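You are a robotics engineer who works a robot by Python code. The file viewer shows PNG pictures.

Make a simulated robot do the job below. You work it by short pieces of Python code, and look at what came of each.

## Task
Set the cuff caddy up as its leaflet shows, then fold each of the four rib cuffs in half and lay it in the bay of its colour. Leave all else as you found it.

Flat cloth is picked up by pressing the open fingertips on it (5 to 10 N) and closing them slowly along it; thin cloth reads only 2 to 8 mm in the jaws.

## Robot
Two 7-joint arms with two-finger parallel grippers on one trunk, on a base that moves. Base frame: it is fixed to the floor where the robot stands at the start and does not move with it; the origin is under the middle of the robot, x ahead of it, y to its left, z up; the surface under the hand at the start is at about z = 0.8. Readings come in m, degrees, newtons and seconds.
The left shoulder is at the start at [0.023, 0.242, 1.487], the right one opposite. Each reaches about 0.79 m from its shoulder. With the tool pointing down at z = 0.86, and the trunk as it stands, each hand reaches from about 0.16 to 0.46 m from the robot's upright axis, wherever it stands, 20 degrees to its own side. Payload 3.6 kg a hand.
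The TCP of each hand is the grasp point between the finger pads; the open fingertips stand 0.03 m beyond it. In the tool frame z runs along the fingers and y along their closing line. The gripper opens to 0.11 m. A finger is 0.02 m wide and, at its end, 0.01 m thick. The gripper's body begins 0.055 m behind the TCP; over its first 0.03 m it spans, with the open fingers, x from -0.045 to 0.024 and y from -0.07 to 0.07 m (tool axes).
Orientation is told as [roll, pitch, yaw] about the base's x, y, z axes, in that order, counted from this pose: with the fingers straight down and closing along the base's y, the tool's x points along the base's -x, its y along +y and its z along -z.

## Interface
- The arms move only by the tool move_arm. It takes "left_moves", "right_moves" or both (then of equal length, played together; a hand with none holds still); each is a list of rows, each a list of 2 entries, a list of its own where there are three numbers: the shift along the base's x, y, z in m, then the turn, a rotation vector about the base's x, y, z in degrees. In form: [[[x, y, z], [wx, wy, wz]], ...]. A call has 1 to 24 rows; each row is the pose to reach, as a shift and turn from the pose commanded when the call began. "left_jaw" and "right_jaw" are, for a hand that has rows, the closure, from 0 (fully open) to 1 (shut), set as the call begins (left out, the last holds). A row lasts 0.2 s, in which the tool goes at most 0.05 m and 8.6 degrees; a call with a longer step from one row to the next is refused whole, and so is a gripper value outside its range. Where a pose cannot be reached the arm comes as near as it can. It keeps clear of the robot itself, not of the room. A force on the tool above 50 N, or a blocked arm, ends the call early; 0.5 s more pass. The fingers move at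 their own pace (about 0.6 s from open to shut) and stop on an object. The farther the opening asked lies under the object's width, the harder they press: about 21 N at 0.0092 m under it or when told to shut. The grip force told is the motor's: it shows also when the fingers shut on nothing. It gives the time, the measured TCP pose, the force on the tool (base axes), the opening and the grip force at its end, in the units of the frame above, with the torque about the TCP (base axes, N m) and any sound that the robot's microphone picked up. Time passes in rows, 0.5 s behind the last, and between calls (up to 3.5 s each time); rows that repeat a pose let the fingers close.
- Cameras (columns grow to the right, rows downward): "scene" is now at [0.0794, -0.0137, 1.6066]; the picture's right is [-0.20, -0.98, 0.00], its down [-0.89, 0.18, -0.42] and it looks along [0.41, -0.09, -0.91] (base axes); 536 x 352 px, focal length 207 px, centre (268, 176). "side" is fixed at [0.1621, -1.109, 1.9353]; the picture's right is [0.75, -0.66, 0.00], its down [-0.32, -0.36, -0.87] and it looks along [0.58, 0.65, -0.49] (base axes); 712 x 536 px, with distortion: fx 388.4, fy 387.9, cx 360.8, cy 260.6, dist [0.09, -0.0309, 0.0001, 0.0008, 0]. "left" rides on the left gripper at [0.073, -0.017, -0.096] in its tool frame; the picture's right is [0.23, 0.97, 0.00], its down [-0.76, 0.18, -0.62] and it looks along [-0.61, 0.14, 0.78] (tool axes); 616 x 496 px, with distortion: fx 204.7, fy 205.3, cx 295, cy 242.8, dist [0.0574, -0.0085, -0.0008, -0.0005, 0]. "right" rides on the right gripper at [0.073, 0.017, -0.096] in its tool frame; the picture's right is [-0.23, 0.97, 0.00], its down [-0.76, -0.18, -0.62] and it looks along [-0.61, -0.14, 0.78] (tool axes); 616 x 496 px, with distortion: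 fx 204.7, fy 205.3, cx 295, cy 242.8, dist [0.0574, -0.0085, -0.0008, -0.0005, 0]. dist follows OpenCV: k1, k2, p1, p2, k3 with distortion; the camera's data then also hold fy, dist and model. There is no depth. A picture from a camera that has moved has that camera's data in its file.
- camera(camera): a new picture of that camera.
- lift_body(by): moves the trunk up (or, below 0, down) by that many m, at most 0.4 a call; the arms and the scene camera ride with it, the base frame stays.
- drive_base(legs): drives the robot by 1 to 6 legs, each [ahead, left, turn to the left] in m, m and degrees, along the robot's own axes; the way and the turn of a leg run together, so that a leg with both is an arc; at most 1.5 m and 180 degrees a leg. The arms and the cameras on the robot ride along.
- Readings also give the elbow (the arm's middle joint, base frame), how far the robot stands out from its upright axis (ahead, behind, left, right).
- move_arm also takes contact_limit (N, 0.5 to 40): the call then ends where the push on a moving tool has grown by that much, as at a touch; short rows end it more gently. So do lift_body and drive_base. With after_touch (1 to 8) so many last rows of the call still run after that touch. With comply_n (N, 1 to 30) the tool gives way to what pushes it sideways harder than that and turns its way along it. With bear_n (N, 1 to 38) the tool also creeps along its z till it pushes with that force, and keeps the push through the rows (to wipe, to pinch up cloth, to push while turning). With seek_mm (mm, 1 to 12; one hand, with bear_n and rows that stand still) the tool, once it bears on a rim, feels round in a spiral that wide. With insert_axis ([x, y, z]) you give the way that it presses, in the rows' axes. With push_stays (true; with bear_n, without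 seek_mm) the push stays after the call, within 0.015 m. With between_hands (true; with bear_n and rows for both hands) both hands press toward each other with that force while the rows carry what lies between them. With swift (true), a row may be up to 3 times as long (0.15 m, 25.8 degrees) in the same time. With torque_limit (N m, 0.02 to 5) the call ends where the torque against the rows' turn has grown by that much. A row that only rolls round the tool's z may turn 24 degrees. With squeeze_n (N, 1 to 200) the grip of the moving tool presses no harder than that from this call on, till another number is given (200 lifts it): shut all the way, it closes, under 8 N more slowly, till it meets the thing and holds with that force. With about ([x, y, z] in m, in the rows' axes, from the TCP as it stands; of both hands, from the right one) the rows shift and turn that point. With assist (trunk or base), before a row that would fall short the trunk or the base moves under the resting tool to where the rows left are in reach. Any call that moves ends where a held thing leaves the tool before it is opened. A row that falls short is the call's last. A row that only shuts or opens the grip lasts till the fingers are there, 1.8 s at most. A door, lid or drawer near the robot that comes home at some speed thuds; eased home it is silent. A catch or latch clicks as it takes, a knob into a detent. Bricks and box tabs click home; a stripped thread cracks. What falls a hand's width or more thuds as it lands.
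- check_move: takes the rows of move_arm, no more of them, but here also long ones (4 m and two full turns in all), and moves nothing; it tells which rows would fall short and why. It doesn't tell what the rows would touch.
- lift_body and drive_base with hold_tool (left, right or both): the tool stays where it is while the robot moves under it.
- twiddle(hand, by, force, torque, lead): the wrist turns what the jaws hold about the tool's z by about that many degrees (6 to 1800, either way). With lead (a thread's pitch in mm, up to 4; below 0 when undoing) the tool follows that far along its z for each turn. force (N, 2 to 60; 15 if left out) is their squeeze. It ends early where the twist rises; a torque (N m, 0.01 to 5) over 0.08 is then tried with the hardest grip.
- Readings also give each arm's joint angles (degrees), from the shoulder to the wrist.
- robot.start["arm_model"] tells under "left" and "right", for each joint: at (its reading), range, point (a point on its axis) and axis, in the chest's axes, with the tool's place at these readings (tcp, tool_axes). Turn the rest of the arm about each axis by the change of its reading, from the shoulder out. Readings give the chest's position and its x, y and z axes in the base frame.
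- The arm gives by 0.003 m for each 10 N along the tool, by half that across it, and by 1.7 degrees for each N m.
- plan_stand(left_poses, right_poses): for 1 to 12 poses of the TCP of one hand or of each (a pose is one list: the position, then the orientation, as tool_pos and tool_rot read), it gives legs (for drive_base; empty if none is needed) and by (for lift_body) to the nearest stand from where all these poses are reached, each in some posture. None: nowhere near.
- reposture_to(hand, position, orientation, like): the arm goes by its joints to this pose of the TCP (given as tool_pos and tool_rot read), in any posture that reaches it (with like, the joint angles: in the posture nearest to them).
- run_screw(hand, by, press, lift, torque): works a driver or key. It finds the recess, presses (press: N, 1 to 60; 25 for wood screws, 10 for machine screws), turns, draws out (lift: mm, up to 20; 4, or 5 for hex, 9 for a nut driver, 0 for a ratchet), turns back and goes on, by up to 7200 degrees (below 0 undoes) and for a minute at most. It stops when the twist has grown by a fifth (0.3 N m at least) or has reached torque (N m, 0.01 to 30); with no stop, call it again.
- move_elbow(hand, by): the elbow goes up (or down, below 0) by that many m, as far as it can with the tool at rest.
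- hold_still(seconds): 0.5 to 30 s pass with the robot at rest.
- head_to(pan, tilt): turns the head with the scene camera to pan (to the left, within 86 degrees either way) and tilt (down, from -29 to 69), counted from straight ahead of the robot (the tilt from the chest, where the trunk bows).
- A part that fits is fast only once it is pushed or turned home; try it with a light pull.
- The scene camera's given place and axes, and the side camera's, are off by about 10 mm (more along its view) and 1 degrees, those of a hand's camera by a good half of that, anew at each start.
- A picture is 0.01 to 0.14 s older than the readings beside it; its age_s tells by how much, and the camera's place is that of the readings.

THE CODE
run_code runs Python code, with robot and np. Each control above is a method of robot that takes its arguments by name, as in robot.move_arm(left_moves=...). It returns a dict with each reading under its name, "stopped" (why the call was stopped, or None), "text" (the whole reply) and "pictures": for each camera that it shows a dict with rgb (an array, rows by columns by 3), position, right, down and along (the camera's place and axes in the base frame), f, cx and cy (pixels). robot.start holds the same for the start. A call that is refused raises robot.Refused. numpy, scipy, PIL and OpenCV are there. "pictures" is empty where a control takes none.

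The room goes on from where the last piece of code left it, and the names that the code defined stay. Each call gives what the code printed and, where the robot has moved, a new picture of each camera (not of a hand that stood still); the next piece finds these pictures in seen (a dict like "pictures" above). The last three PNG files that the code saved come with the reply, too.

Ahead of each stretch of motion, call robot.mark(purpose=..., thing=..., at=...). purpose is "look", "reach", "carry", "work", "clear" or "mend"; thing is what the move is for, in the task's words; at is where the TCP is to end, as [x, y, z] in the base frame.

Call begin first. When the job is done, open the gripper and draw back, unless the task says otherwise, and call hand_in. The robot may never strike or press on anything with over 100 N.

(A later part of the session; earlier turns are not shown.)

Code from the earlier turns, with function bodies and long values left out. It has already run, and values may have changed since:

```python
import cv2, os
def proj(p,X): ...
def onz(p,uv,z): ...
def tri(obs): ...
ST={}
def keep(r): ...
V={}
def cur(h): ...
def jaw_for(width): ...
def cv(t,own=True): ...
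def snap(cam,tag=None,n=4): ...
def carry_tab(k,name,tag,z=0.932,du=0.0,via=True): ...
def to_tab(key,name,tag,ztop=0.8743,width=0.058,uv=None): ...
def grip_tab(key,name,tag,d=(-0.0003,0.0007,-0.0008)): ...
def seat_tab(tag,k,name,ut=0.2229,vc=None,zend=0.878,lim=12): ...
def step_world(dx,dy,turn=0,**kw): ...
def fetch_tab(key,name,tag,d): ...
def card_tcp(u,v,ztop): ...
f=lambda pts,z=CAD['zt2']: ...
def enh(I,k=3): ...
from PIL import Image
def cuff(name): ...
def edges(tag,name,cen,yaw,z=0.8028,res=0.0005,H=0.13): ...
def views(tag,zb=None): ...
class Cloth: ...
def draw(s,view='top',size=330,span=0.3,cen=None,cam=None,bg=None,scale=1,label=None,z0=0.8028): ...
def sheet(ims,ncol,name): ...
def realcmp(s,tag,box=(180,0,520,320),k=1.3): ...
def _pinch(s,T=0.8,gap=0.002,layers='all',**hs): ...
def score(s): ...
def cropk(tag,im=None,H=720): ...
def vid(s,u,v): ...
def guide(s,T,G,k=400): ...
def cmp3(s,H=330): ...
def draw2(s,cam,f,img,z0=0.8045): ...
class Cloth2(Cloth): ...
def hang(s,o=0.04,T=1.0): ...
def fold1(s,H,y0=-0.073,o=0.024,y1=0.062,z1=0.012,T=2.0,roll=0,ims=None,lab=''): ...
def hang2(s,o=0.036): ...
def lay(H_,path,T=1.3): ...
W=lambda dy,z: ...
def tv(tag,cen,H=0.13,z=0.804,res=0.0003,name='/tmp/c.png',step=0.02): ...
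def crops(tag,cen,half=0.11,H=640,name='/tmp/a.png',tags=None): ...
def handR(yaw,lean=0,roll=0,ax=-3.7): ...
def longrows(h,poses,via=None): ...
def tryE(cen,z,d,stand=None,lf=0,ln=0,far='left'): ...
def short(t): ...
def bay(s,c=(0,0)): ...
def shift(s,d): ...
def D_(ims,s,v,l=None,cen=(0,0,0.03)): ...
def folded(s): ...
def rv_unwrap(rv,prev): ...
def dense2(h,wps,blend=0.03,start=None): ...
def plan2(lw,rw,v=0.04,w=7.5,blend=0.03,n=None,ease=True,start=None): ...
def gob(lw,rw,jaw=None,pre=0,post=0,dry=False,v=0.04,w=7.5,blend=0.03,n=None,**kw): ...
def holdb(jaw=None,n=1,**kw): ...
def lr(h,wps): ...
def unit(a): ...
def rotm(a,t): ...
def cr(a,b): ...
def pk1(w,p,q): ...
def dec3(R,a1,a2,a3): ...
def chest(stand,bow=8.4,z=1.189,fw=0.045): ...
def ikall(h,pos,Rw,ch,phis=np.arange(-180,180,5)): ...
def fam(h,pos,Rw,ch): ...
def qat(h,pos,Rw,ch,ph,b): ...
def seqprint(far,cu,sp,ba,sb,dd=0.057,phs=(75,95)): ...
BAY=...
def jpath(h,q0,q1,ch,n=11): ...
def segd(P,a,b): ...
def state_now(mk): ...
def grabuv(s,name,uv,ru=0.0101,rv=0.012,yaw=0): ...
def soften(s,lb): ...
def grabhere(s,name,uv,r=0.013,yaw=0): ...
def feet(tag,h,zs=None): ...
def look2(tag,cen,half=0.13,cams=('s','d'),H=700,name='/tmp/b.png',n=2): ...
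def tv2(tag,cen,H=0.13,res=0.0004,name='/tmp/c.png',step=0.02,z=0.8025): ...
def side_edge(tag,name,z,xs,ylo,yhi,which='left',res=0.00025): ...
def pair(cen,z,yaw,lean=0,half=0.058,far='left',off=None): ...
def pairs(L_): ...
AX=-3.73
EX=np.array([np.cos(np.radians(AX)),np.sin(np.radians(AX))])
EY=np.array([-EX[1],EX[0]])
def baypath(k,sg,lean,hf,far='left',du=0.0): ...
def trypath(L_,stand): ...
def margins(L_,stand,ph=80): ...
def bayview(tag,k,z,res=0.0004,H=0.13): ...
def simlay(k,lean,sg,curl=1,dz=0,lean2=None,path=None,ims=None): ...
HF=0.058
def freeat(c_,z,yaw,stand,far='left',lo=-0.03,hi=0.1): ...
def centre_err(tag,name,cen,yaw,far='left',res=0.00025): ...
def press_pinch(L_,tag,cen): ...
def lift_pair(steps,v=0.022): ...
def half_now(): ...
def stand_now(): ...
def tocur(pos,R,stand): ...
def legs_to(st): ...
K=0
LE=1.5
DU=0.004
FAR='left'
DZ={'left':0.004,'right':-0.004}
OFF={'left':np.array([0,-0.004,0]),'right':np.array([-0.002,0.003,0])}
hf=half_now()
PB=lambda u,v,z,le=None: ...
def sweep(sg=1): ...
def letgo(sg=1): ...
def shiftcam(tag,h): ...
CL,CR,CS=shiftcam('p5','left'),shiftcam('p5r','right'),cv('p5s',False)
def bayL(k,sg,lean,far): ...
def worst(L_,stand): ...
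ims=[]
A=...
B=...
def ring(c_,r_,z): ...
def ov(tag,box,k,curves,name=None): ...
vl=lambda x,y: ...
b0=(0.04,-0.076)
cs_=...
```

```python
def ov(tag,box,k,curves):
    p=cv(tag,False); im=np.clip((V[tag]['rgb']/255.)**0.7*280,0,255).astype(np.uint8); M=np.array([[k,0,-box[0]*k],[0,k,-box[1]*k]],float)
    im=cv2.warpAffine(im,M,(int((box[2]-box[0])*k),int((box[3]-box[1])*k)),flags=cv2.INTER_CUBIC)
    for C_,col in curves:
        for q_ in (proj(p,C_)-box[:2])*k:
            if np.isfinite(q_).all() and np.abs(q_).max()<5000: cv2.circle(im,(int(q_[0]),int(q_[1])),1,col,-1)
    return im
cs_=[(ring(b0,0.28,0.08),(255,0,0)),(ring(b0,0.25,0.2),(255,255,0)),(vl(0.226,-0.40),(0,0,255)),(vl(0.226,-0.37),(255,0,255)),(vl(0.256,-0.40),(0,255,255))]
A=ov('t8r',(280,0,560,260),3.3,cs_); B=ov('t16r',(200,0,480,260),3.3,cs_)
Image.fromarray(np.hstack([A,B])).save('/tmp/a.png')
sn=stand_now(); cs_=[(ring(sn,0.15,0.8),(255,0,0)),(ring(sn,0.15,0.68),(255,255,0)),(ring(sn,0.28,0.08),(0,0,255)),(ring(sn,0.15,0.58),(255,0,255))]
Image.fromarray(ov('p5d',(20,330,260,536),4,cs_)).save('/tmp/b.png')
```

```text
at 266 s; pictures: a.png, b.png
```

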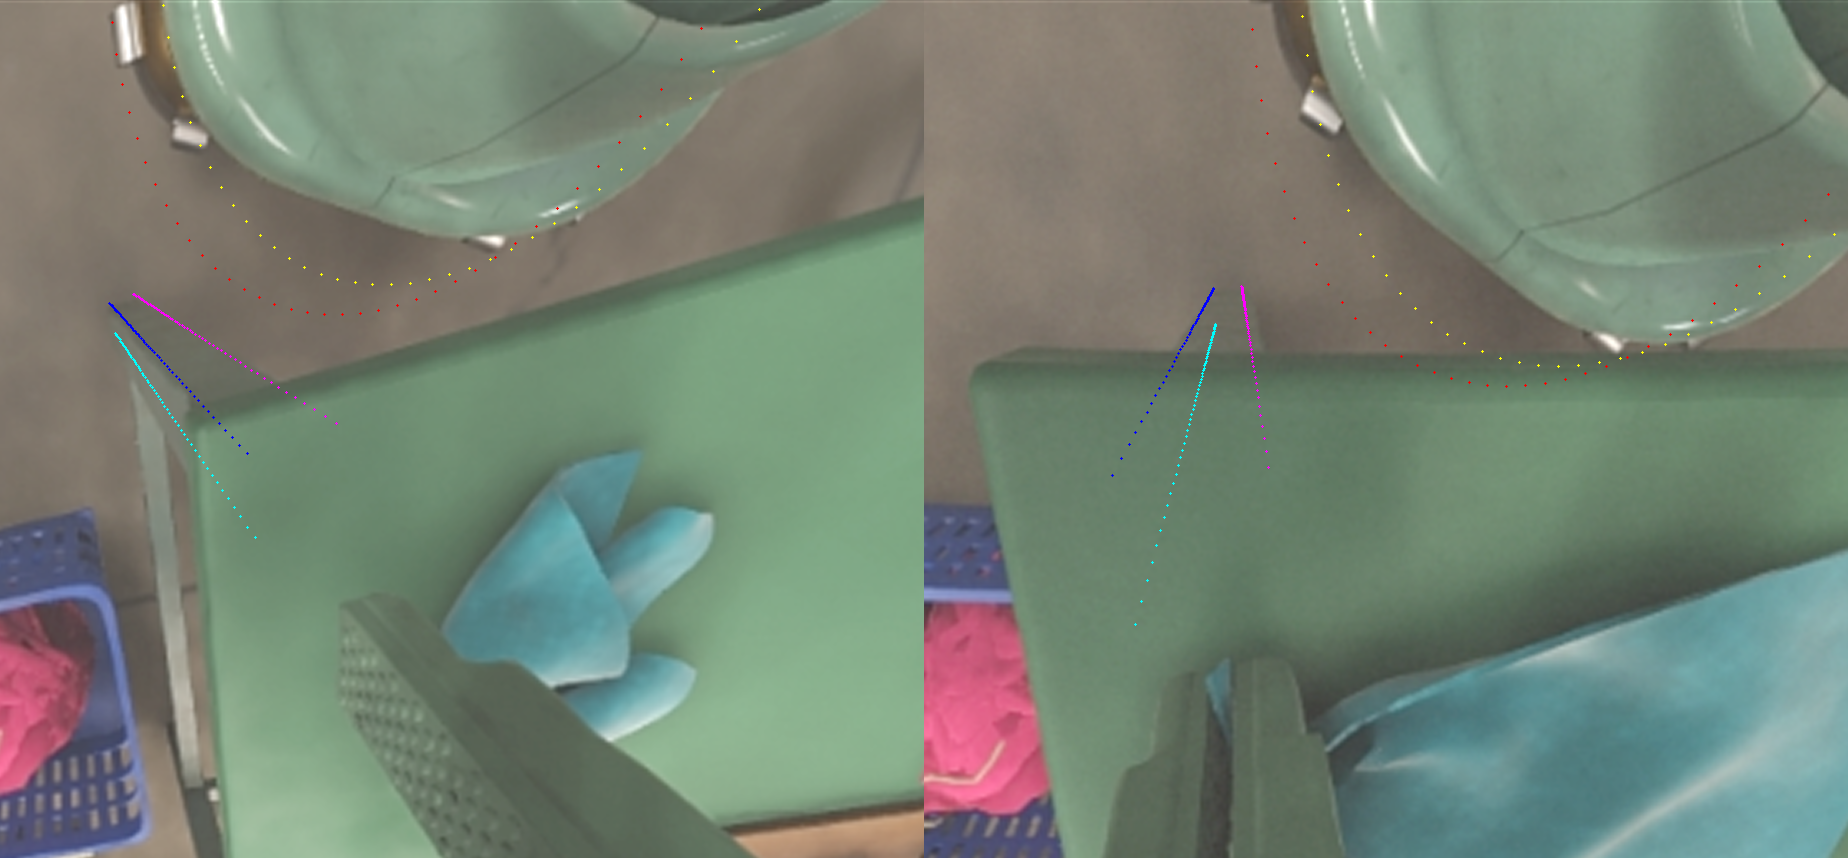

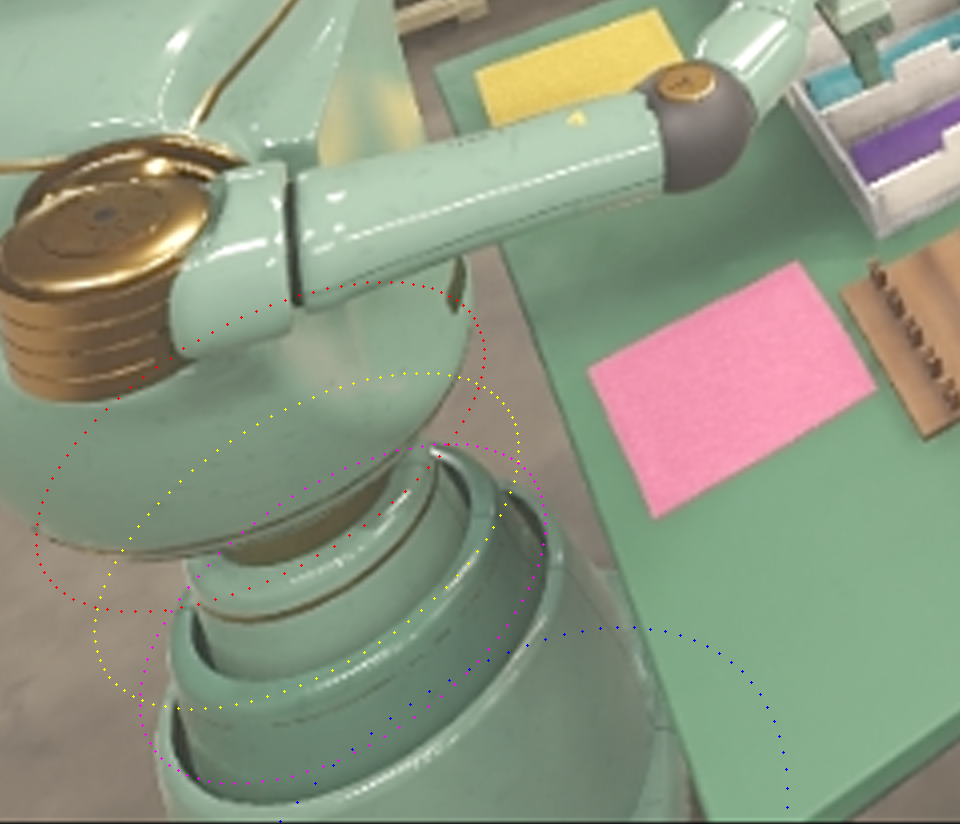

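```python
print({k:ST[k] for k in ST if k not in ('text',)})
print(K,LE,DU,FAR,hf,HF,DZ,OFF)
from PIL import Image
a=robot.camera(camera='side')['pictures']['side']['rgb']; Image.fromarray(a).resize((1424,1072)).save('/tmp/a.png')
a=robot.camera(camera='scene')['pictures']['scene']['rgb']; Image.fromarray(a).resize((1072,704)).save('/tmp/b.png')
```

```text
{'stopped': None, 't': 266.5, 'left_tool_pos': [0.6732797079949848, 0.07927178628077117, 0.9457989943767495], 'left_tool_rot': [0.1504422165623988, 5.162377069063487, 175.9801010054724], 'left_force': [0.1, -0.4, -0.3], 'left_wrist_torque': [0.06, 0.01, -0.01], 'left_gripper_width': 0.0127, 'left_gripper_force': 0.1, 'left_joint angles': [81.0, 20.7, -69.3, 70.6, 104.2, -116.6, -79.8], 'left_elbow': [0.51, 0.3339, 1.1071], 'right_tool_pos': [0.5551115025617133, 0.09397792225680561, 0.9376946136108809], 'right_tool_rot': [-0.30941508042736526, -4.8112648126646755, -3.884746281273847], 'right_force': [0.7, -0.1, 0.1], 'right_wrist_torque': [0.02, 0.09, -0.01], 'right_gripper_width': 0.0127, 'right_gripper_force': 0.0, 'right_joint angles': [86.8, -10.3, -85.6, 65.0, 107.1, -107.6, 92.9], 'right_elbow': [0.3489, -0.1218, 1.1289], 'trunk travel left (down, up)': [-0.303, 0.46], 'robot x, y, heading': [0.0501, 0.1541, -20.0], 'stands out': [0.68, 0.29, 0.41, 0.3], 'chest position': [0.1072, 0.134, 1.1895], 'chest axes': [[0.9291, -0.3402, -0.1453], [0.3438, 0.939, -0.0001], [0.1365, -0.0498, 0.9894]], 'head pan, tilt': [37.9, 47.1], 'arm_model': {'left': {'at': [21.24, -9.02, -25.67, 83.19, 51.08, -133.7, 77.33], 'range': [[-66.0, 170.0], [-23.0, 147.0], [-147.0, 147.0], [2.0, 144.0], [-164.0, 164.0], [-164.0, 164.0], [-172.0, 172.0]], 'point': [[0.0195, 0.1738, 0.0002], [0.0195, 0.2418, 0.0002], [0.0531, 0.2272, -0.0859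], [0.155, 0.1804, -0.2756], [0.2411, 0.1365, -0.2779], [0.408, 0.0497, -0.2234], [0.4085, 0.0494, -0.2784]], 'axis': [[0.0, -1.0, 0.0001], [0.932, 0.0, 0.3625], [-0.358, 0.1568, 0.9204], [-0.4549, -0.8902, -0.0253], [-0.8521, 0.4433, -0.2782], [-0.8481, -0.1918, 0.494], [-0.0088, 0.0064, 0.9999]], 'slides': [False, False, False, False, False, False, False], 'tcp': [0.4097, 0.0485, -0.4134], 'tool_axes': [[-0.9999, -0.006, -0.0088], [-0.0059, 1.0, -0.0065], [0.0088, -0.0064, -0.9999]]}, 'right': {'at': [4.75, -2.57, 15.91, 93.03, 135.33, 119.37, 123.36], 'range': [[-66.0, 170.0], [-23.0, 147.0], [-147.0, 147.0], [2.0, 144.0], [-164.0, 164.0], [-164.0, 164.0], [-172.0, 172.0]], 'point': [[0.0195, -0.1735, 0.0003], [0.0195, -0.2416, 0.0003], [0.0273, -0.2374, -0.0929], [0.0734, -0.2356, -0.3084], [0.1652, -0.2602, -0.3262], [0.352, -0.3142, -0.3026], [0.352, -0.3145, -0.3576]], 'axis': [[0.0, -1.0, 0.0001], [-0.9965, 0.0, -0.0831], [0.0831, 0.0447, -0.9955], [-0.2696, -0.9607, -0.0656], [0.9537, -0.2758, 0.1203], [0.7244, 0.4721, -0.5024], [0.001, -0.0063, -1.0]], 'slides': [False, False, False, False, False, False, False], 'tcp': [0.3522, -0.3154, -0.4926], 'tool_axes': [[-1.0, 0.0013, -0.001], [0.0013, 1.0, -0.0063], [0.001, -0.0063, -1.0]]}}, 'left hand out of reach, approached as far as the arm can': 'row 1', "left joints allow a turn about the tool's z of": [90.0, -260.0], "right joints allow a turn about the tool's z of": [80.0, -260.0], 'left_mean force': [0.46, -0.64, 7.1], 'right_mean force': [-0.28, -0.72, 7.03], 'stopped in row 6 (left hand)': "the force on the tool changed by as much as was asked; the commanded pose now lies on the row's line, as far along as the tool got", 'stopped in row 5 (left hand)': "the force on the tool changed by as much as was asked;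 the commanded pose now lies on the row's line, as far along as the tool got", 'stopped in row 4 (left hand)': "the force on the tool changed by as much as was asked; the commanded pose now lies on the row's line, as far along as the tool got", 'stopped in row 7 (left hand)': "the force on the tool changed by as much as was asked; the commanded pose now lies on the row's line, as far along as the tool got"}
0 1.5 0.004 left 0.05812873652173367 0.058 {'left': 0.004, 'right': -0.004} {'left': array([ 0.   , -0.004,  0.   ]), 'right': array([-0.002,  0.003,  0.   ])}
at 266 s; pictures: a.png, b.png
```

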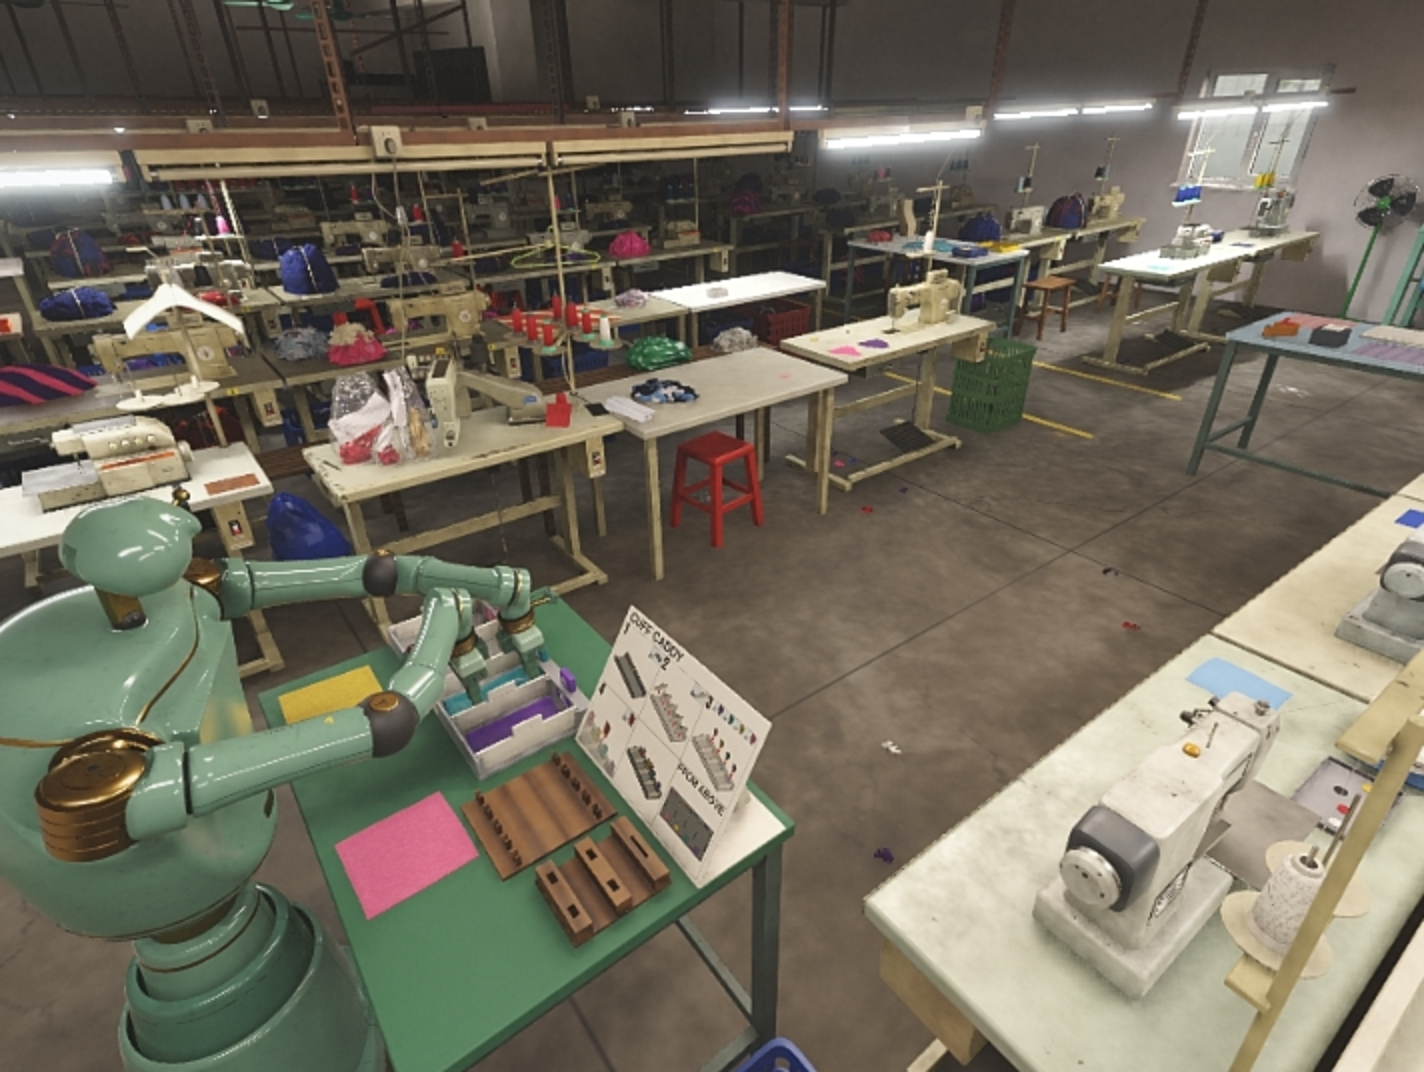

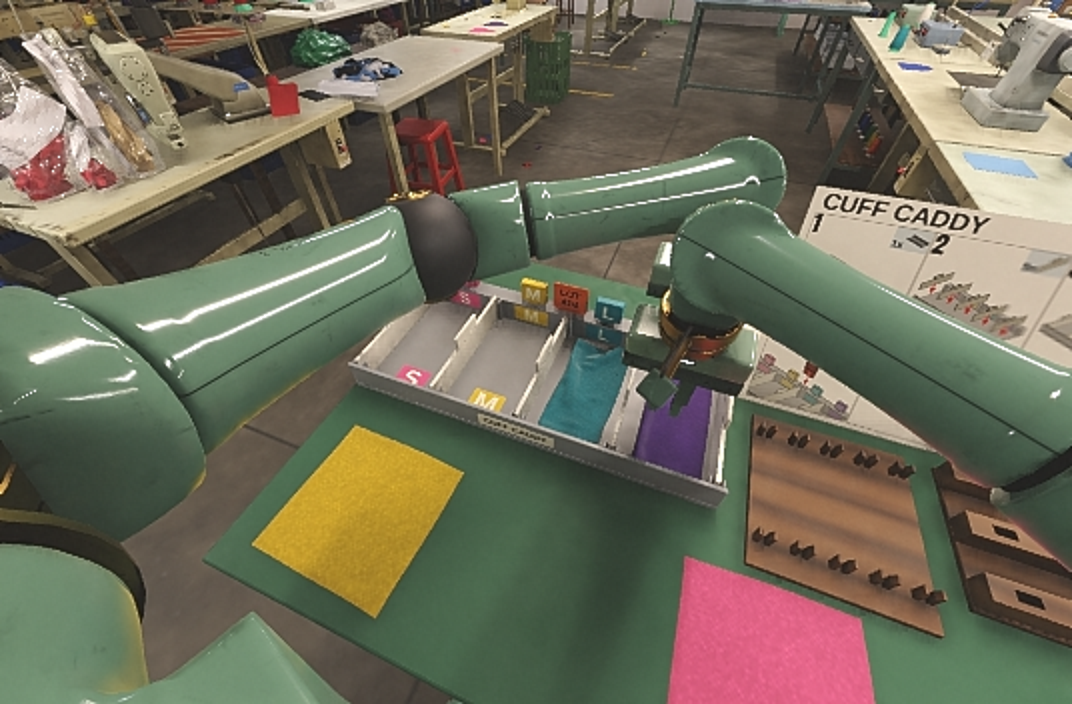

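```python
cp,yp=cuff('pink'); cy_,yy=cuff('yellow'); print(cp,yp,cy_,yy,stand_now())
def pickL(c_,yaw,far):
    return [pair(c_,0.83,yaw,0,HF,far),pair(c_,0.802,yaw,0,HF,far),pair(c_,0.90,yaw,0,HF,far)]
for st in [stand_now(),[0.05,0.12,-10],[0.04,0.1,0],[0.03,0.05,0],[0.02,0.0,0],[0.02,0.0,10],[0.02,-0.05,10],[0.03,0.05,-10],[0.04,0.1,-20]]:
    print(np.round(st,3),margins(pickL(cp,yp,'right'),st))
print()
for st in [[0.068,0.28,15],[0.069,0.30,27],[0.08,0.30,27],[0.07,0.27,22],[0.06,0.3,15]]:
    print(np.round(st,3),margins(pickL(cy_,yy,'right'),st))
```

```text
[ 0.3495 -0.0575  0.8028] -2.355114348046455 [0.3798 0.4116 0.8028] -6.355783975001166 [np.float64(0.059309482446954435), np.float64(0.15153563025674965), np.float64(-20.110750199498316)]
[  0.059   0.152 -20.111] l dmax 0.451 dmin 0.426 q2min -9; r dmax 0.403 dmin 0.372 q2min 27
[  0.05   0.12 -10.  ] l dmax 0.455 dmin 0.430 q2min -13; r dmax 0.376 dmin 0.343 q2min 34
[0.04 0.1  0.  ] l dmax 0.468 dmin 0.444 q2min -19; r dmax 0.350 dmin 0.315 q2min 43
[0.03 0.05 0.  ] l dmax 0.431 dmin 0.404 q2min -9; r dmax 0.374 dmin 0.341 q2min 33
[0.02 0.   0.  ] l dmax 0.396 dmin 0.367 q2min -0; r dmax 0.402 dmin 0.372 q2min 24
[ 0.02  0.   10.  ] l dmax 0.426 dmin 0.399 q2min -9; r dmax 0.363 dmin 0.330 q2min 36
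[ 0.02 -0.05 10.  ] l dmax 0.391 dmin 0.362 q2min 0; r dmax 0.389 dmin 0.358 q2min 27
[  0.03   0.05 -10.  ] l dmax 0.401 dmin 0.372 q2min -0; r dmax 0.412 dmin 0.383 q2min 21
[  0.04   0.1  -20.  ] l dmax 0.409 dmin 0.382 q2min 0; r dmax 0.428 dmin 0.400 q2min 17

[ 0.068  0.28  15.   ] l dmax 0.319 dmin 0.282 q2min 24; r dmax 0.450 dmin 0.423 q2min 8
[ 0.069  0.3   27.   ] l dmax 0.366 dmin 0.334 q2min 9; r dmax 0.389 dmin 0.357 q2min 26
[ 0.08  0.3  27.  ] l dmax 0.357 dmin 0.325 q2min 9; r dmax 0.383 dmin 0.351 q2min 26
[ 0.07  0.27 22.  ] l dmax 0.338 dmin 0.304 q2min 19; r dmax 0.430 dmin 0.402 q2min 15
[ 0.06  0.3  15.  ] l dmax 0.333 dmin 0.298 q2min 20; r dmax 0.439 dmin 0.412 q2min 12
at 266 s; pictures: none, as the robot has not moved
```

```python
def rotpair(c_,z,ang,half,lean=0):
    """ang: direction from the right hand to the left one; cameras outward"""
    e=np.array([np.cos(np.radians(ang)),np.sin(np.radians(ang)),0]); out={}
    for h,sg,yw in (('left',1,ang-180),('right',-1,ang)):
        Rw=handR(yw,lean,0,-3.7); out[h]=(np.array([c_[0],c_[1],z+DZ[h]])+sg*half*e+Rw.apply([0,0,0.03]),Rw)
    return out
OFF={'left':np.zeros(3),'right':np.zeros(3)}
SW=[rotpair([0.56,0.075],0.93,20,0.068,3),rotpair([0.48,0.04],0.93,65,0.085,1),rotpair([0.42,0.0],0.915,110,0.085),rotpair([0.38,-0.035],0.885,150,0.07),pair(cp,0.83,yp,0,HF,'right')]
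st=stand_now()
print(trypath(SW,st))
print(trypath(SW+[pair(cp,0.802,yp,0,HF,'right'),pair(cp,0.88,yp,0,HF,'right'),pair(cp+[0.02,0,0],0.945,yp,0,HF,'right')],st))
for st in [[0.05,0.12,-10],[0.04,0.1,-20],[0.03,0.05,-10],[0.03,0.05,0]]:
    L_=[{h:tocur(p[h][0],p[h][1],st) for h in p} for p in [pair(cp+[0.03,0,0],0.86,yp,0,HF,'right'),pair(cp,0.83,yp,0,HF,'right'),pair(cp,0.802,yp,0,HF,'right'),pair(cp,0.88,yp,0,HF,'right'),pair(cp+[0.02,0,0],0.945,yp,0,HF,'right')]]
    print(st,trypath(SW[:3]+L_,stand_now()))
```

```text
OK
OK
[0.05, 0.12, -10] OK
[0.04, 0.1, -20] OK
[0.03, 0.05, -10] l r7 the robot's body 0.009/0.0
[0.03, 0.05, 0] l r7 the robot's body 0.01/0.0
at 266 s; pictures: scene, side
```

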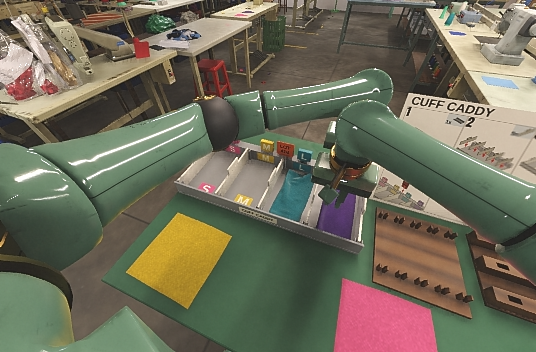

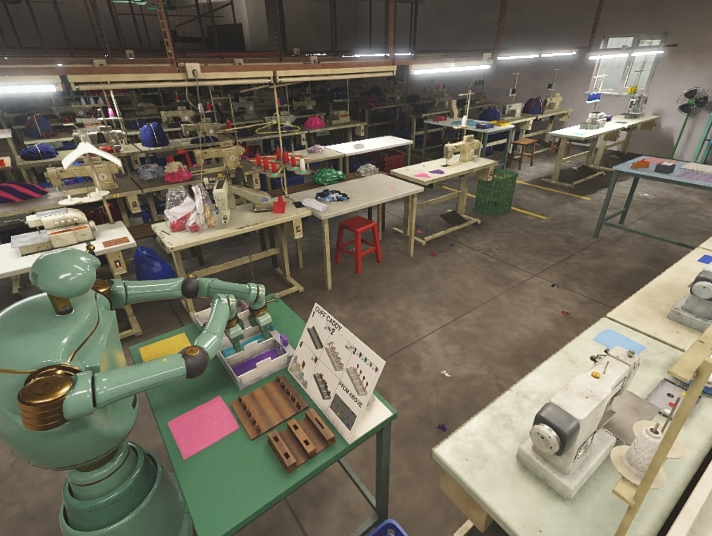

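```python
PRE=SW[:4]+[pair(cp+[0.03,0,0],0.945,yp,0,HF,'right')]
def tryfrom(L_,st):
    return trypath(PRE+[{h:tocur(p[h][0],p[h][1],st) for h in p} for p in L_],stand_now())
import itertools
for x,y,hd in [(0.069,0.30,27),(0.08,0.30,27),(0.085,0.30,27),(0.085,0.30,22),(0.085,0.27,27),(0.085,0.27,33),(0.083,0.25,33),(0.085,0.28,36),(0.08,0.22,36)]:
    st=[x,y,hd]
    edge=0.235+0.063*y-x; leg=np.hypot(0.287-x,0.50-y); la=np.degrees(np.arctan2(0.5-y,0.287-x))-hd
    for sg in (-1,1):
        L_=bayL(3,sg,2,'right')
        print(st,sg,'edge %.3f leg %.3f at %.0f'%(edge,leg,la),margins(L_,st),tryfrom(L_,st))
```

```text
[0.069, 0.3, 27] -1 edge 0.185 leg 0.296 at 16 l dmax 0.589 dmin 0.507 q2min -22; r dmax 0.596 dmin 0.531 q2min 2 OK
[0.069, 0.3, 27] 1 edge 0.185 leg 0.296 at 16 l dmax 0.583 dmin 0.512 q2min -20; r dmax 0.601 dmin 0.503 q2min -1 OK
[0.08, 0.3, 27] -1 edge 0.174 leg 0.288 at 17 l dmax 0.579 dmin 0.496 q2min -18; r dmax 0.587 dmin 0.523 q2min 5 OK
[0.08, 0.3, 27] 1 edge 0.174 leg 0.288 at 17 l dmax 0.573 dmin 0.501 q2min -17; r dmax 0.592 dmin 0.495 q2min 4 OK
[0.085, 0.3, 27] -1 edge 0.169 leg 0.284 at 18 l dmax 0.574 dmin 0.491 q2min -17; r dmax 0.584 dmin 0.519 q2min 6 OK
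[0.085, 0.3, 27] 1 edge 0.169 leg 0.284 at 18 l dmax 0.568 dmin 0.496 q2min -16; r dmax 0.589 dmin 0.491 q2min 5 OK
[0.085, 0.3, 22] -1 edge 0.169 leg 0.284 at 23 l dmax 0.554 dmin 0.470 q2min -8; r dmax 0.605 dmin 0.541 q2min -99 r r7 the arm is stretched 0.004/0.0
[0.085, 0.3, 22] 1 edge 0.169 leg 0.284 at 23 l dmax 0.548 dmin 0.476 q2min -8; r dmax 0.610 dmin 0.513 q2min -99 r r10 the arm is stretched 0.012/0.0
[0.085, 0.27, 27] -1 edge 0.167 leg 0.306 at 22 l dmax 0.568 dmin 0.488 q2min -12; r dmax 0.603 dmin 0.540 q2min -99 OK
[0.085, 0.27, 27] 1 edge 0.167 leg 0.306 at 22 l dmax 0.565 dmin 0.490 q2min -12; r dmax 0.607 dmin 0.510 q2min -99 r r10 the arm is stretched 0.009/0.0
[0.085, 0.27, 33] -1 edge 0.167 leg 0.306 at 16 l dmax 0.592 dmin 0.513 q2min -99; r dmax 0.577 dmin 0.513 q2min 12 OK
[0.085, 0.27, 33] 1 edge 0.167 leg 0.306 at 16 l dmax 0.589 dmin 0.515 q2min -99; r dmax 0.582 dmin 0.484 q2min 12 OK
[0.083, 0.25, 33] -1 edge 0.168 leg 0.323 at 18 l dmax 0.591 dmin 0.514 q2min -23; r dmax 0.592 dmin 0.529 q2min 5 OK
[0.083, 0.25, 33] 1 edge 0.168 leg 0.323 at 18 l dmax 0.590 dmin 0.514 q2min -21; r dmax 0.596 dmin 0.499 q2min 4 OK
[0.085, 0.28, 36] -1 edge 0.168 leg 0.299 at 11 l dmax 0.605 dmin 0.526 q2min -99; r dmax 0.558 dmin 0.493 q2min 21 l r8, 9, 10, 11 joint 2 0.006/0.0
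[0.085, 0.28, 36] 1 edge 0.168 leg 0.299 at 11 l dmax 0.602 dmin 0.528 q2min -99; r dmax 0.563 dmin 0.464 q2min 21 l r7, 8, 9, 10 joint 2 0.022/0.0
[0.08, 0.22, 36] -1 edge 0.169 leg 0.348 at 18 l dmax 0.603 dmin 0.529 q2min -99; r dmax 0.602 dmin 0.540 q2min -1 l r9, 10 joint 2 0.013/0.0
[0.08, 0.22, 36] 1 edge 0.169 leg 0.348 at 18 l dmax 0.606 dmin 0.527 q2min -99; r dmax 0.606 dmin 0.509 q2min -99 r r10 the arm is stretched 0.005/0.0
at 266 s; pictures: scene, side
```

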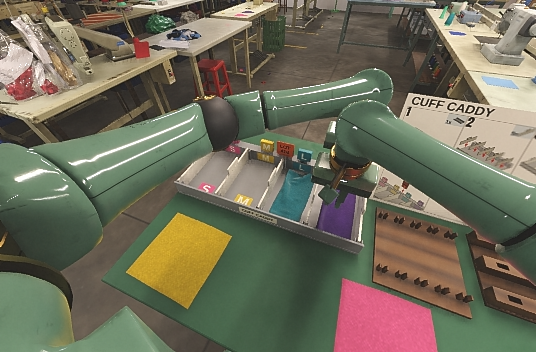

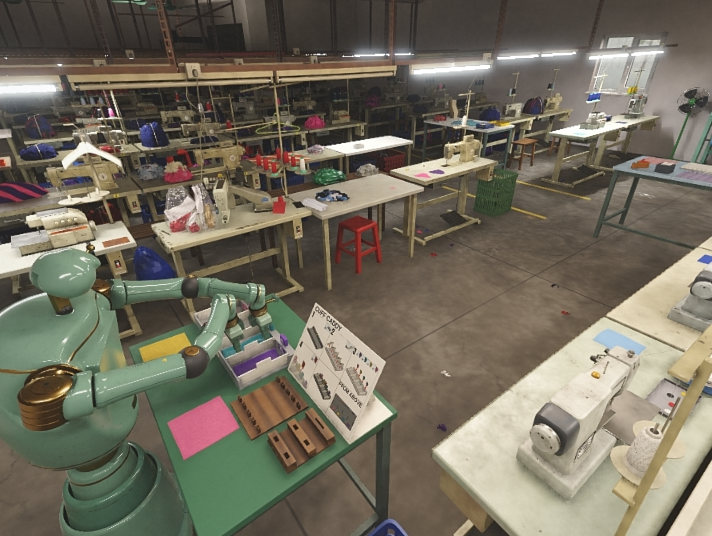

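```python
FAR='right'
LW,RW=pairs(SW)
a=gob(LW,RW,v=0.04,w=14,blend=0.04,dry=True,swift=True) if False else plan2(LW,RW,0.04,14,0.04)
n=len(a['left_moves']); 
L=np.array(a['left_moves']); Rr=np.array(a['right_moves'])
pl,_=cur('left'); pr,_=cur('right')
for i in range(n): print(np.round(pl+L[i,0],3),np.round(L[i,1]),np.round(pr+Rr[i,0],3),np.round(Rr[i,1]),round(np.linalg.norm((pl+L[i,0]-pr-Rr[i,0])[:2]),3))
print(robot.check_move(**a)['text'])
```

```text
[0.659 0.084 0.951] [-0.  1.  7.] [0.539 0.082 0.943] [-0.  1.  6.] 0.121
[0.633 0.094 0.959] [-1.  2. 19.] [0.509 0.061 0.951] [-1.  1. 19.] 0.128
[0.603 0.101 0.964] [-2.  3. 32.] [0.486 0.036 0.956] [-1.  2. 32.] 0.134
[0.572 0.107 0.964] [-2.  3. 45.] [0.471 0.01  0.956] [-2.  3. 45.] 0.14
[0.541 0.112 0.964] [-3.  4. 58.] [ 0.456 -0.016  0.956] [-3.  3. 58.] 0.154
[0.508 0.112 0.962] [-3.  4. 71.] [ 0.447 -0.037  0.954] [-3.  4. 71.] 0.161
[0.472 0.104 0.959] [-4.  4. 85.] [ 0.445 -0.052  0.951] [-3.  4. 84.] 0.158
[0.436 0.093 0.954] [-4.  4. 98.] [ 0.447 -0.064  0.946] [-4.  4. 97.] 0.158
[0.402 0.08  0.949] [ -5.   4. 111.] [ 0.448 -0.074  0.941] [ -4.   4. 110.] 0.161
[0.374 0.06  0.941] [ -5.   3. 124.] [ 0.447 -0.077  0.933] [ -5.   3. 124.] 0.155
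[0.35  0.034 0.932] [ -6.   3. 137.] [ 0.444 -0.074  0.924] [ -5.   3. 137.] 0.144
[0.328 0.008 0.92 ] [ -7.   2. 150.] [ 0.44  -0.071  0.912] [ -6.   2. 150.] 0.137
[ 0.31  -0.019  0.9  ] [ -7.   2. 163.] [ 0.429 -0.067  0.892] [ -7.   2. 163.] 0.128
[ 0.297 -0.044  0.875] [ -8.   1. 176.] [ 0.414 -0.062  0.867] [ -7.   1. 176.] 0.118
[ 0.291 -0.055  0.864] [ -8.   1. 181.] [ 0.407 -0.06   0.856] [ -8.   1. 181.] 0.116
every row is in reach
at 266 s; pictures: scene, side
```

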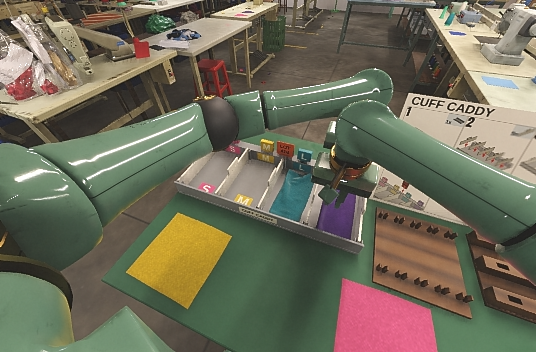

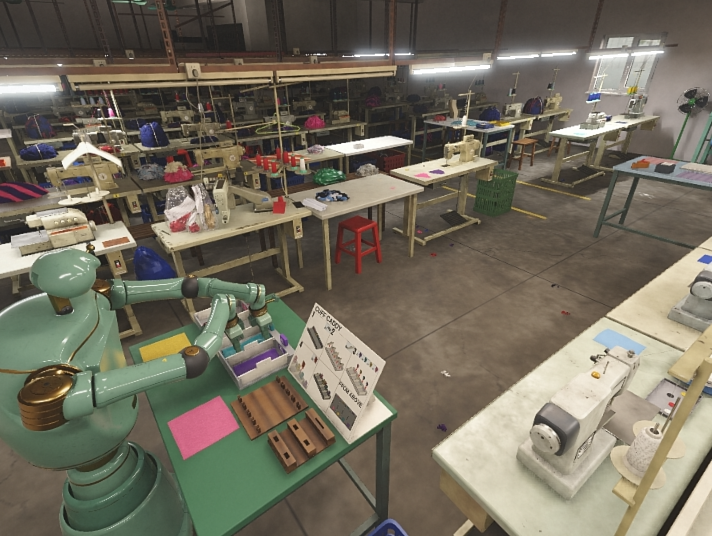

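```python
robot.mark(purpose='reach',thing='pink rib cuff',at=[float(x) for x in SW[-1]['left'][0]])
r=gob(LW,RW,jaw=jaw_for(0.04),v=0.04,w=14,blend=0.04,swift=True)
r=keep(robot.head_to(pan=-5,tilt=50))
look2('k0',[cp[0],cp[1],0.81]); e=centre_err('k0','pink',cp,yp,'right'); tv2('k0',cp)
```

```text
left pos [0.2899, -0.052, 0.8641] rot [-0.1, 0.3, -2.3] F [0.1, -0.3, -0.1] T [0.04, 0.02, 0.0] w 0.0397 gf 0.0 q [92.0, -11.6, -109.9, 98.9, 105.8, -86.1, 155.8] elb [0.4559, 0.168, 1.1449]
right pos [0.4079, -0.0598, 0.8561] rot [0.2, -0.3, 177.6] F [0.0, -0.6, 0.4] T [0.09, 0.0, -0.01] w 0.0397 gf 0.1 q [51.6, 21.9, -62.4, 109.4, 102.3, -137.4, -75.2] elb [0.2121, -0.2602, 0.979]
t 270.5 stopped None chest [0.107, 0.1339, 1.1899] ["left joints allow a turn about the tool's z of: [220.0, -20.0]", "right joints allow a turn about the tool's z of: [250.0, -100.0]"]
k0s (225, 199, 370, 344) 4.82
k0d (151, 377, 251, 477) 7.01
left left edge [0.0875 0.0878 0.0875 0.0875 0.0875 0.0875 0.0873 0.0875 0.0873] right edge [-0.0898 -0.0895 -0.0895 -0.0893 -0.089  -0.089  -0.089  -0.089  -0.089 ] end [-0.092  -0.092  -0.0925 -0.0928]
right left edge [0.0948 0.0948 0.0948 0.0945 0.0948 0.0948 0.0948 0.095  0.095 ] right edge [-0.0875 -0.0873 -0.0873 -0.087  -0.0868 -0.0865 -0.0865 -0.0863 -0.086 ] end [0.0873 0.0878 0.087  0.0868]
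{'left': array([-0.0023, -0.0008,  0.1765]), 'right': array([-0.0029,  0.004 ,  0.1815])}
at 272 s; pictures: scene, right, left, side, b.png, c.png
```

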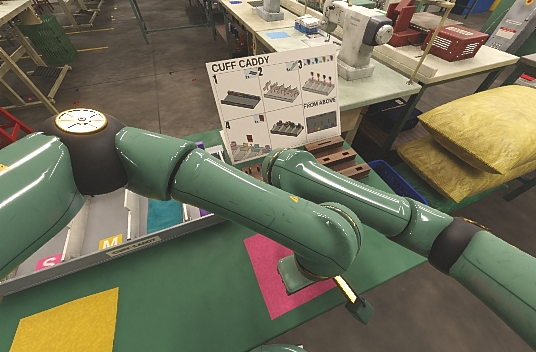

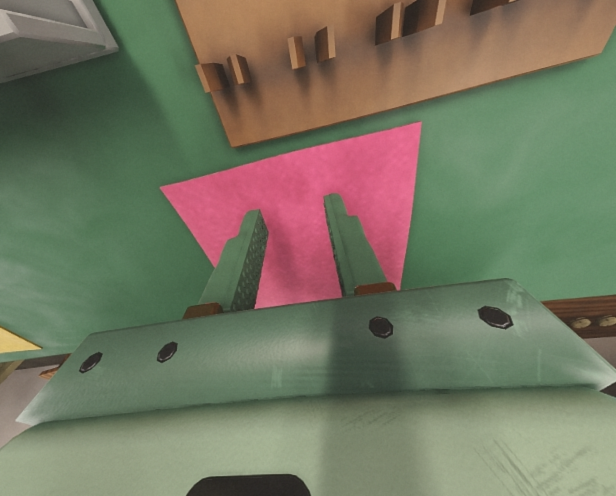

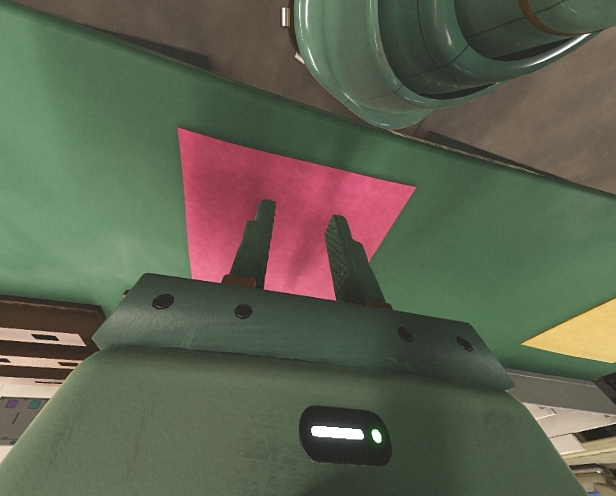

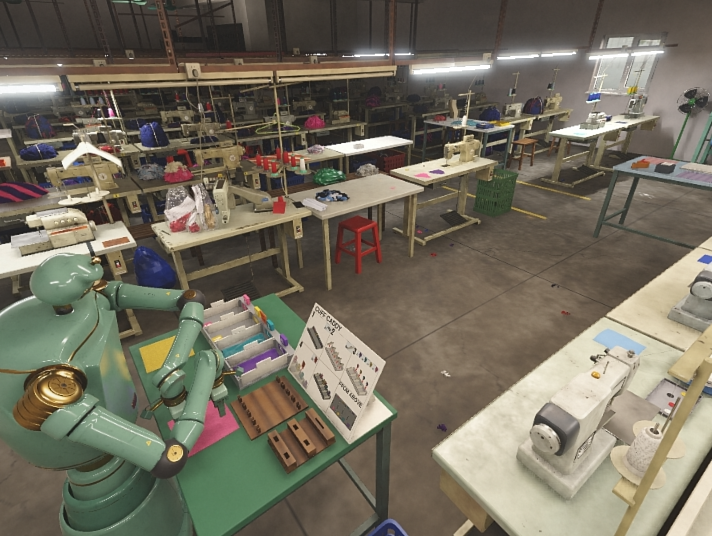

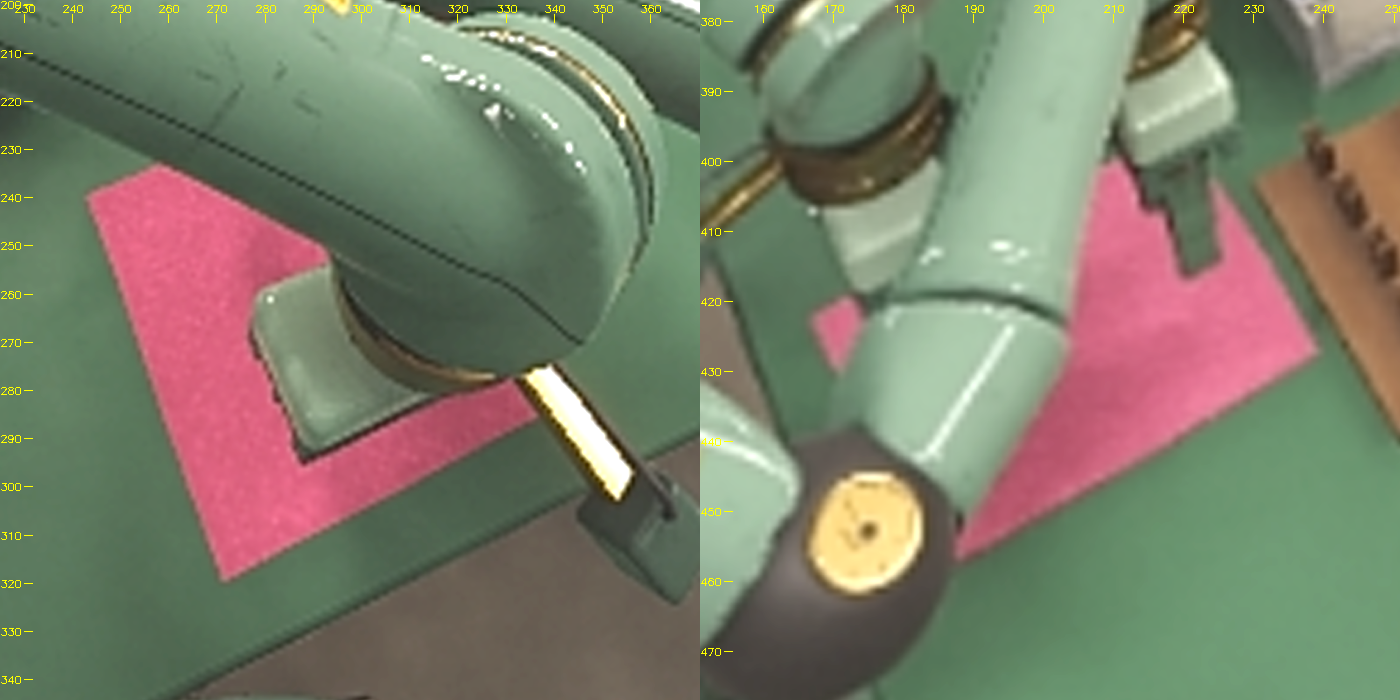

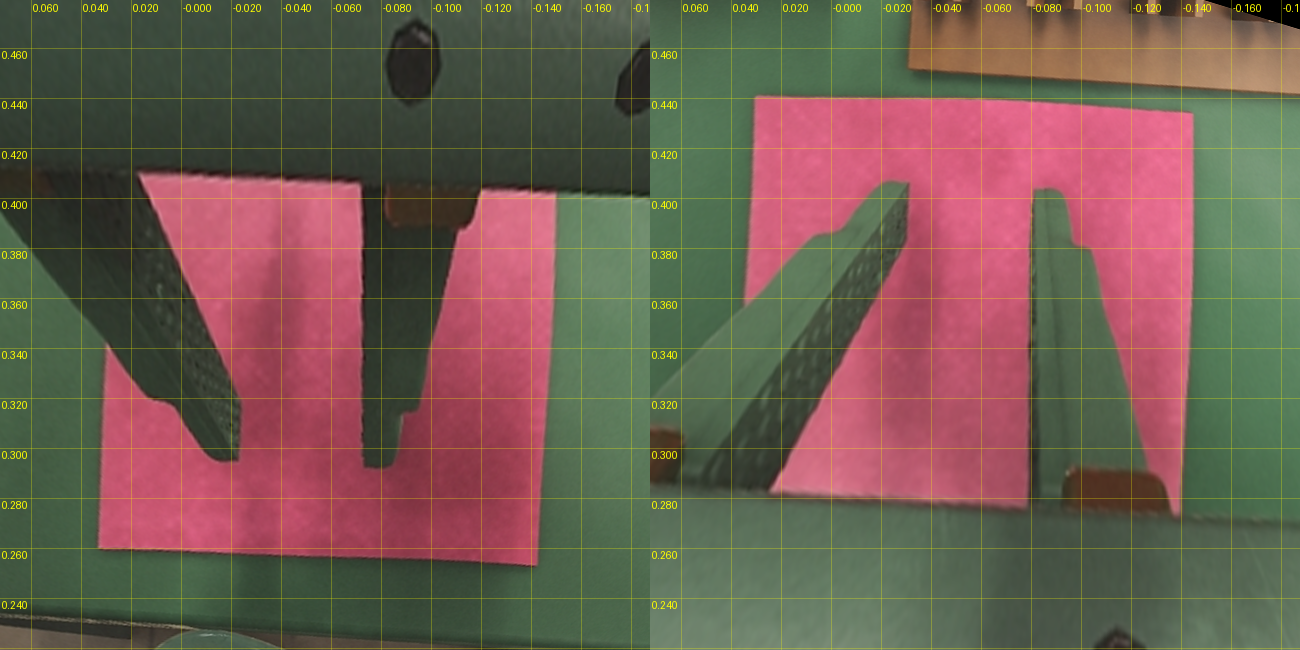

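```python
DZ={'left':0.002,'right':-0.0035}; OFF={'left':np.array([-0.0015,-0.0004,0]),'right':np.array([-0.002,0.0039,0])}
L_=[pair(cp,0.811,yp,0,HF,'right'),pair(cp,0.8045,yp,0,HF,'right')]
robot.mark(purpose='reach',thing='pink rib cuff',at=[float(x) for x in L_[-1]['left'][0]])
press_pinch(L_,'k1',cp)
```

```text
left pos [0.2905, -0.0557, 0.8369] rot [0.2, -0.3, -2.3] F [0.0, -0.1, 0.2] T [0.02, 0.01, -0.01] w 0.0397 gf 0.1 q [88.7, -13.0, -112.4, 95.2, 102.6, -84.7, 154.4] elb [0.4489, 0.164, 1.1271]
right pos [0.4051, -0.0562, 0.8313] rot [-0.1, 0.3, 177.6] F [0.5, -0.2, 0.4] T [0.03, 0.05, 0.0] w 0.0397 gf 0.0 q [47.0, 21.1, -61.3, 108.0, 94.8, -134.1, -80.3] elb [0.198, -0.2509, 0.962]
t 273.1 stopped None chest [0.1069, 0.1338, 1.19] ["left joints allow a turn about the tool's z of: [220.0, -20.0]", "right joints allow a turn about the tool's z of: [250.0, -90.0]"]
left pos [0.2907, -0.0557, 0.8349] rot [-0.1, -0.5, -2.1] F [2.2, 0.7, 6.2] T [-0.09, -0.12, 0.05] w 0.0397 gf 0.0 q [88.4, -12.9, -112.7, 95.1, 101.9, -84.4, 154.5] elb [0.449, 0.1639, 1.1249]
right pos [0.4053, -0.0562, 0.8292] rot [0.0, 0.3, 177.6] F [-1.9, -0.9, 7.7] T [-0.04, 0.08, -0.01] w 0.0397 gf 0.0 q [46.8, 21.0, -61.3, 107.6, 94.3, -133.8, -80.8] elb [0.1981, -0.2499, 0.9609]
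t 274.2 stopped None chest [0.1059, 0.1341, 1.1902] ['left_mean force: [1.95, 0.65, 5.41]', 'right_mean force: [-1.49, -0.89, 6.18]', "left joints allow a turn about the tool's z of: [220.0, -20.0]", "right joints allow a turn about the tool's z of: [250.0, -90.0]"]
left pos [0.2901, -0.0563, 0.8349] rot [0.2, -0.1, -2.3] F [-0.5, -1.4, 6.9] T [-0.02, -0.01, 0.01] w 0.0028 gf 13.0 q [88.3, -13.0, -112.5, 94.7, 102.4, -84.4, 153.8] elb [0.449, 0.1639, 1.1249]
right pos [0.4057, -0.0563, 0.8292] rot [0.0, 0.7, 177.8] F [0.5, -1.1, 8.5] T [-0.03, 0.02, 0.0] w 0.0028 gf 12.9 q [46.6, 21.0, -61.2, 107.8, 93.7, -133.5, -81.1] elb [0.197, -0.25, 0.9611]
t 276.6 stopped None chest [0.1059, 0.1339, 1.1902] ['left_mean force: [-0.23, -1.26, 6.92]', 'right_mean force: [0.73, -1.0, 6.83]', "left joints allow a turn about the tool's z of: [220.0, -20.0]", "right joints allow a turn about the tool's z of: [250.0, -90.0]"]
k1s (225, 199, 370, 344) 4.829
k1d (151, 377, 251, 477) 7.01
at 277 s; pictures: scene, right, left, side, b.png, c.png
```

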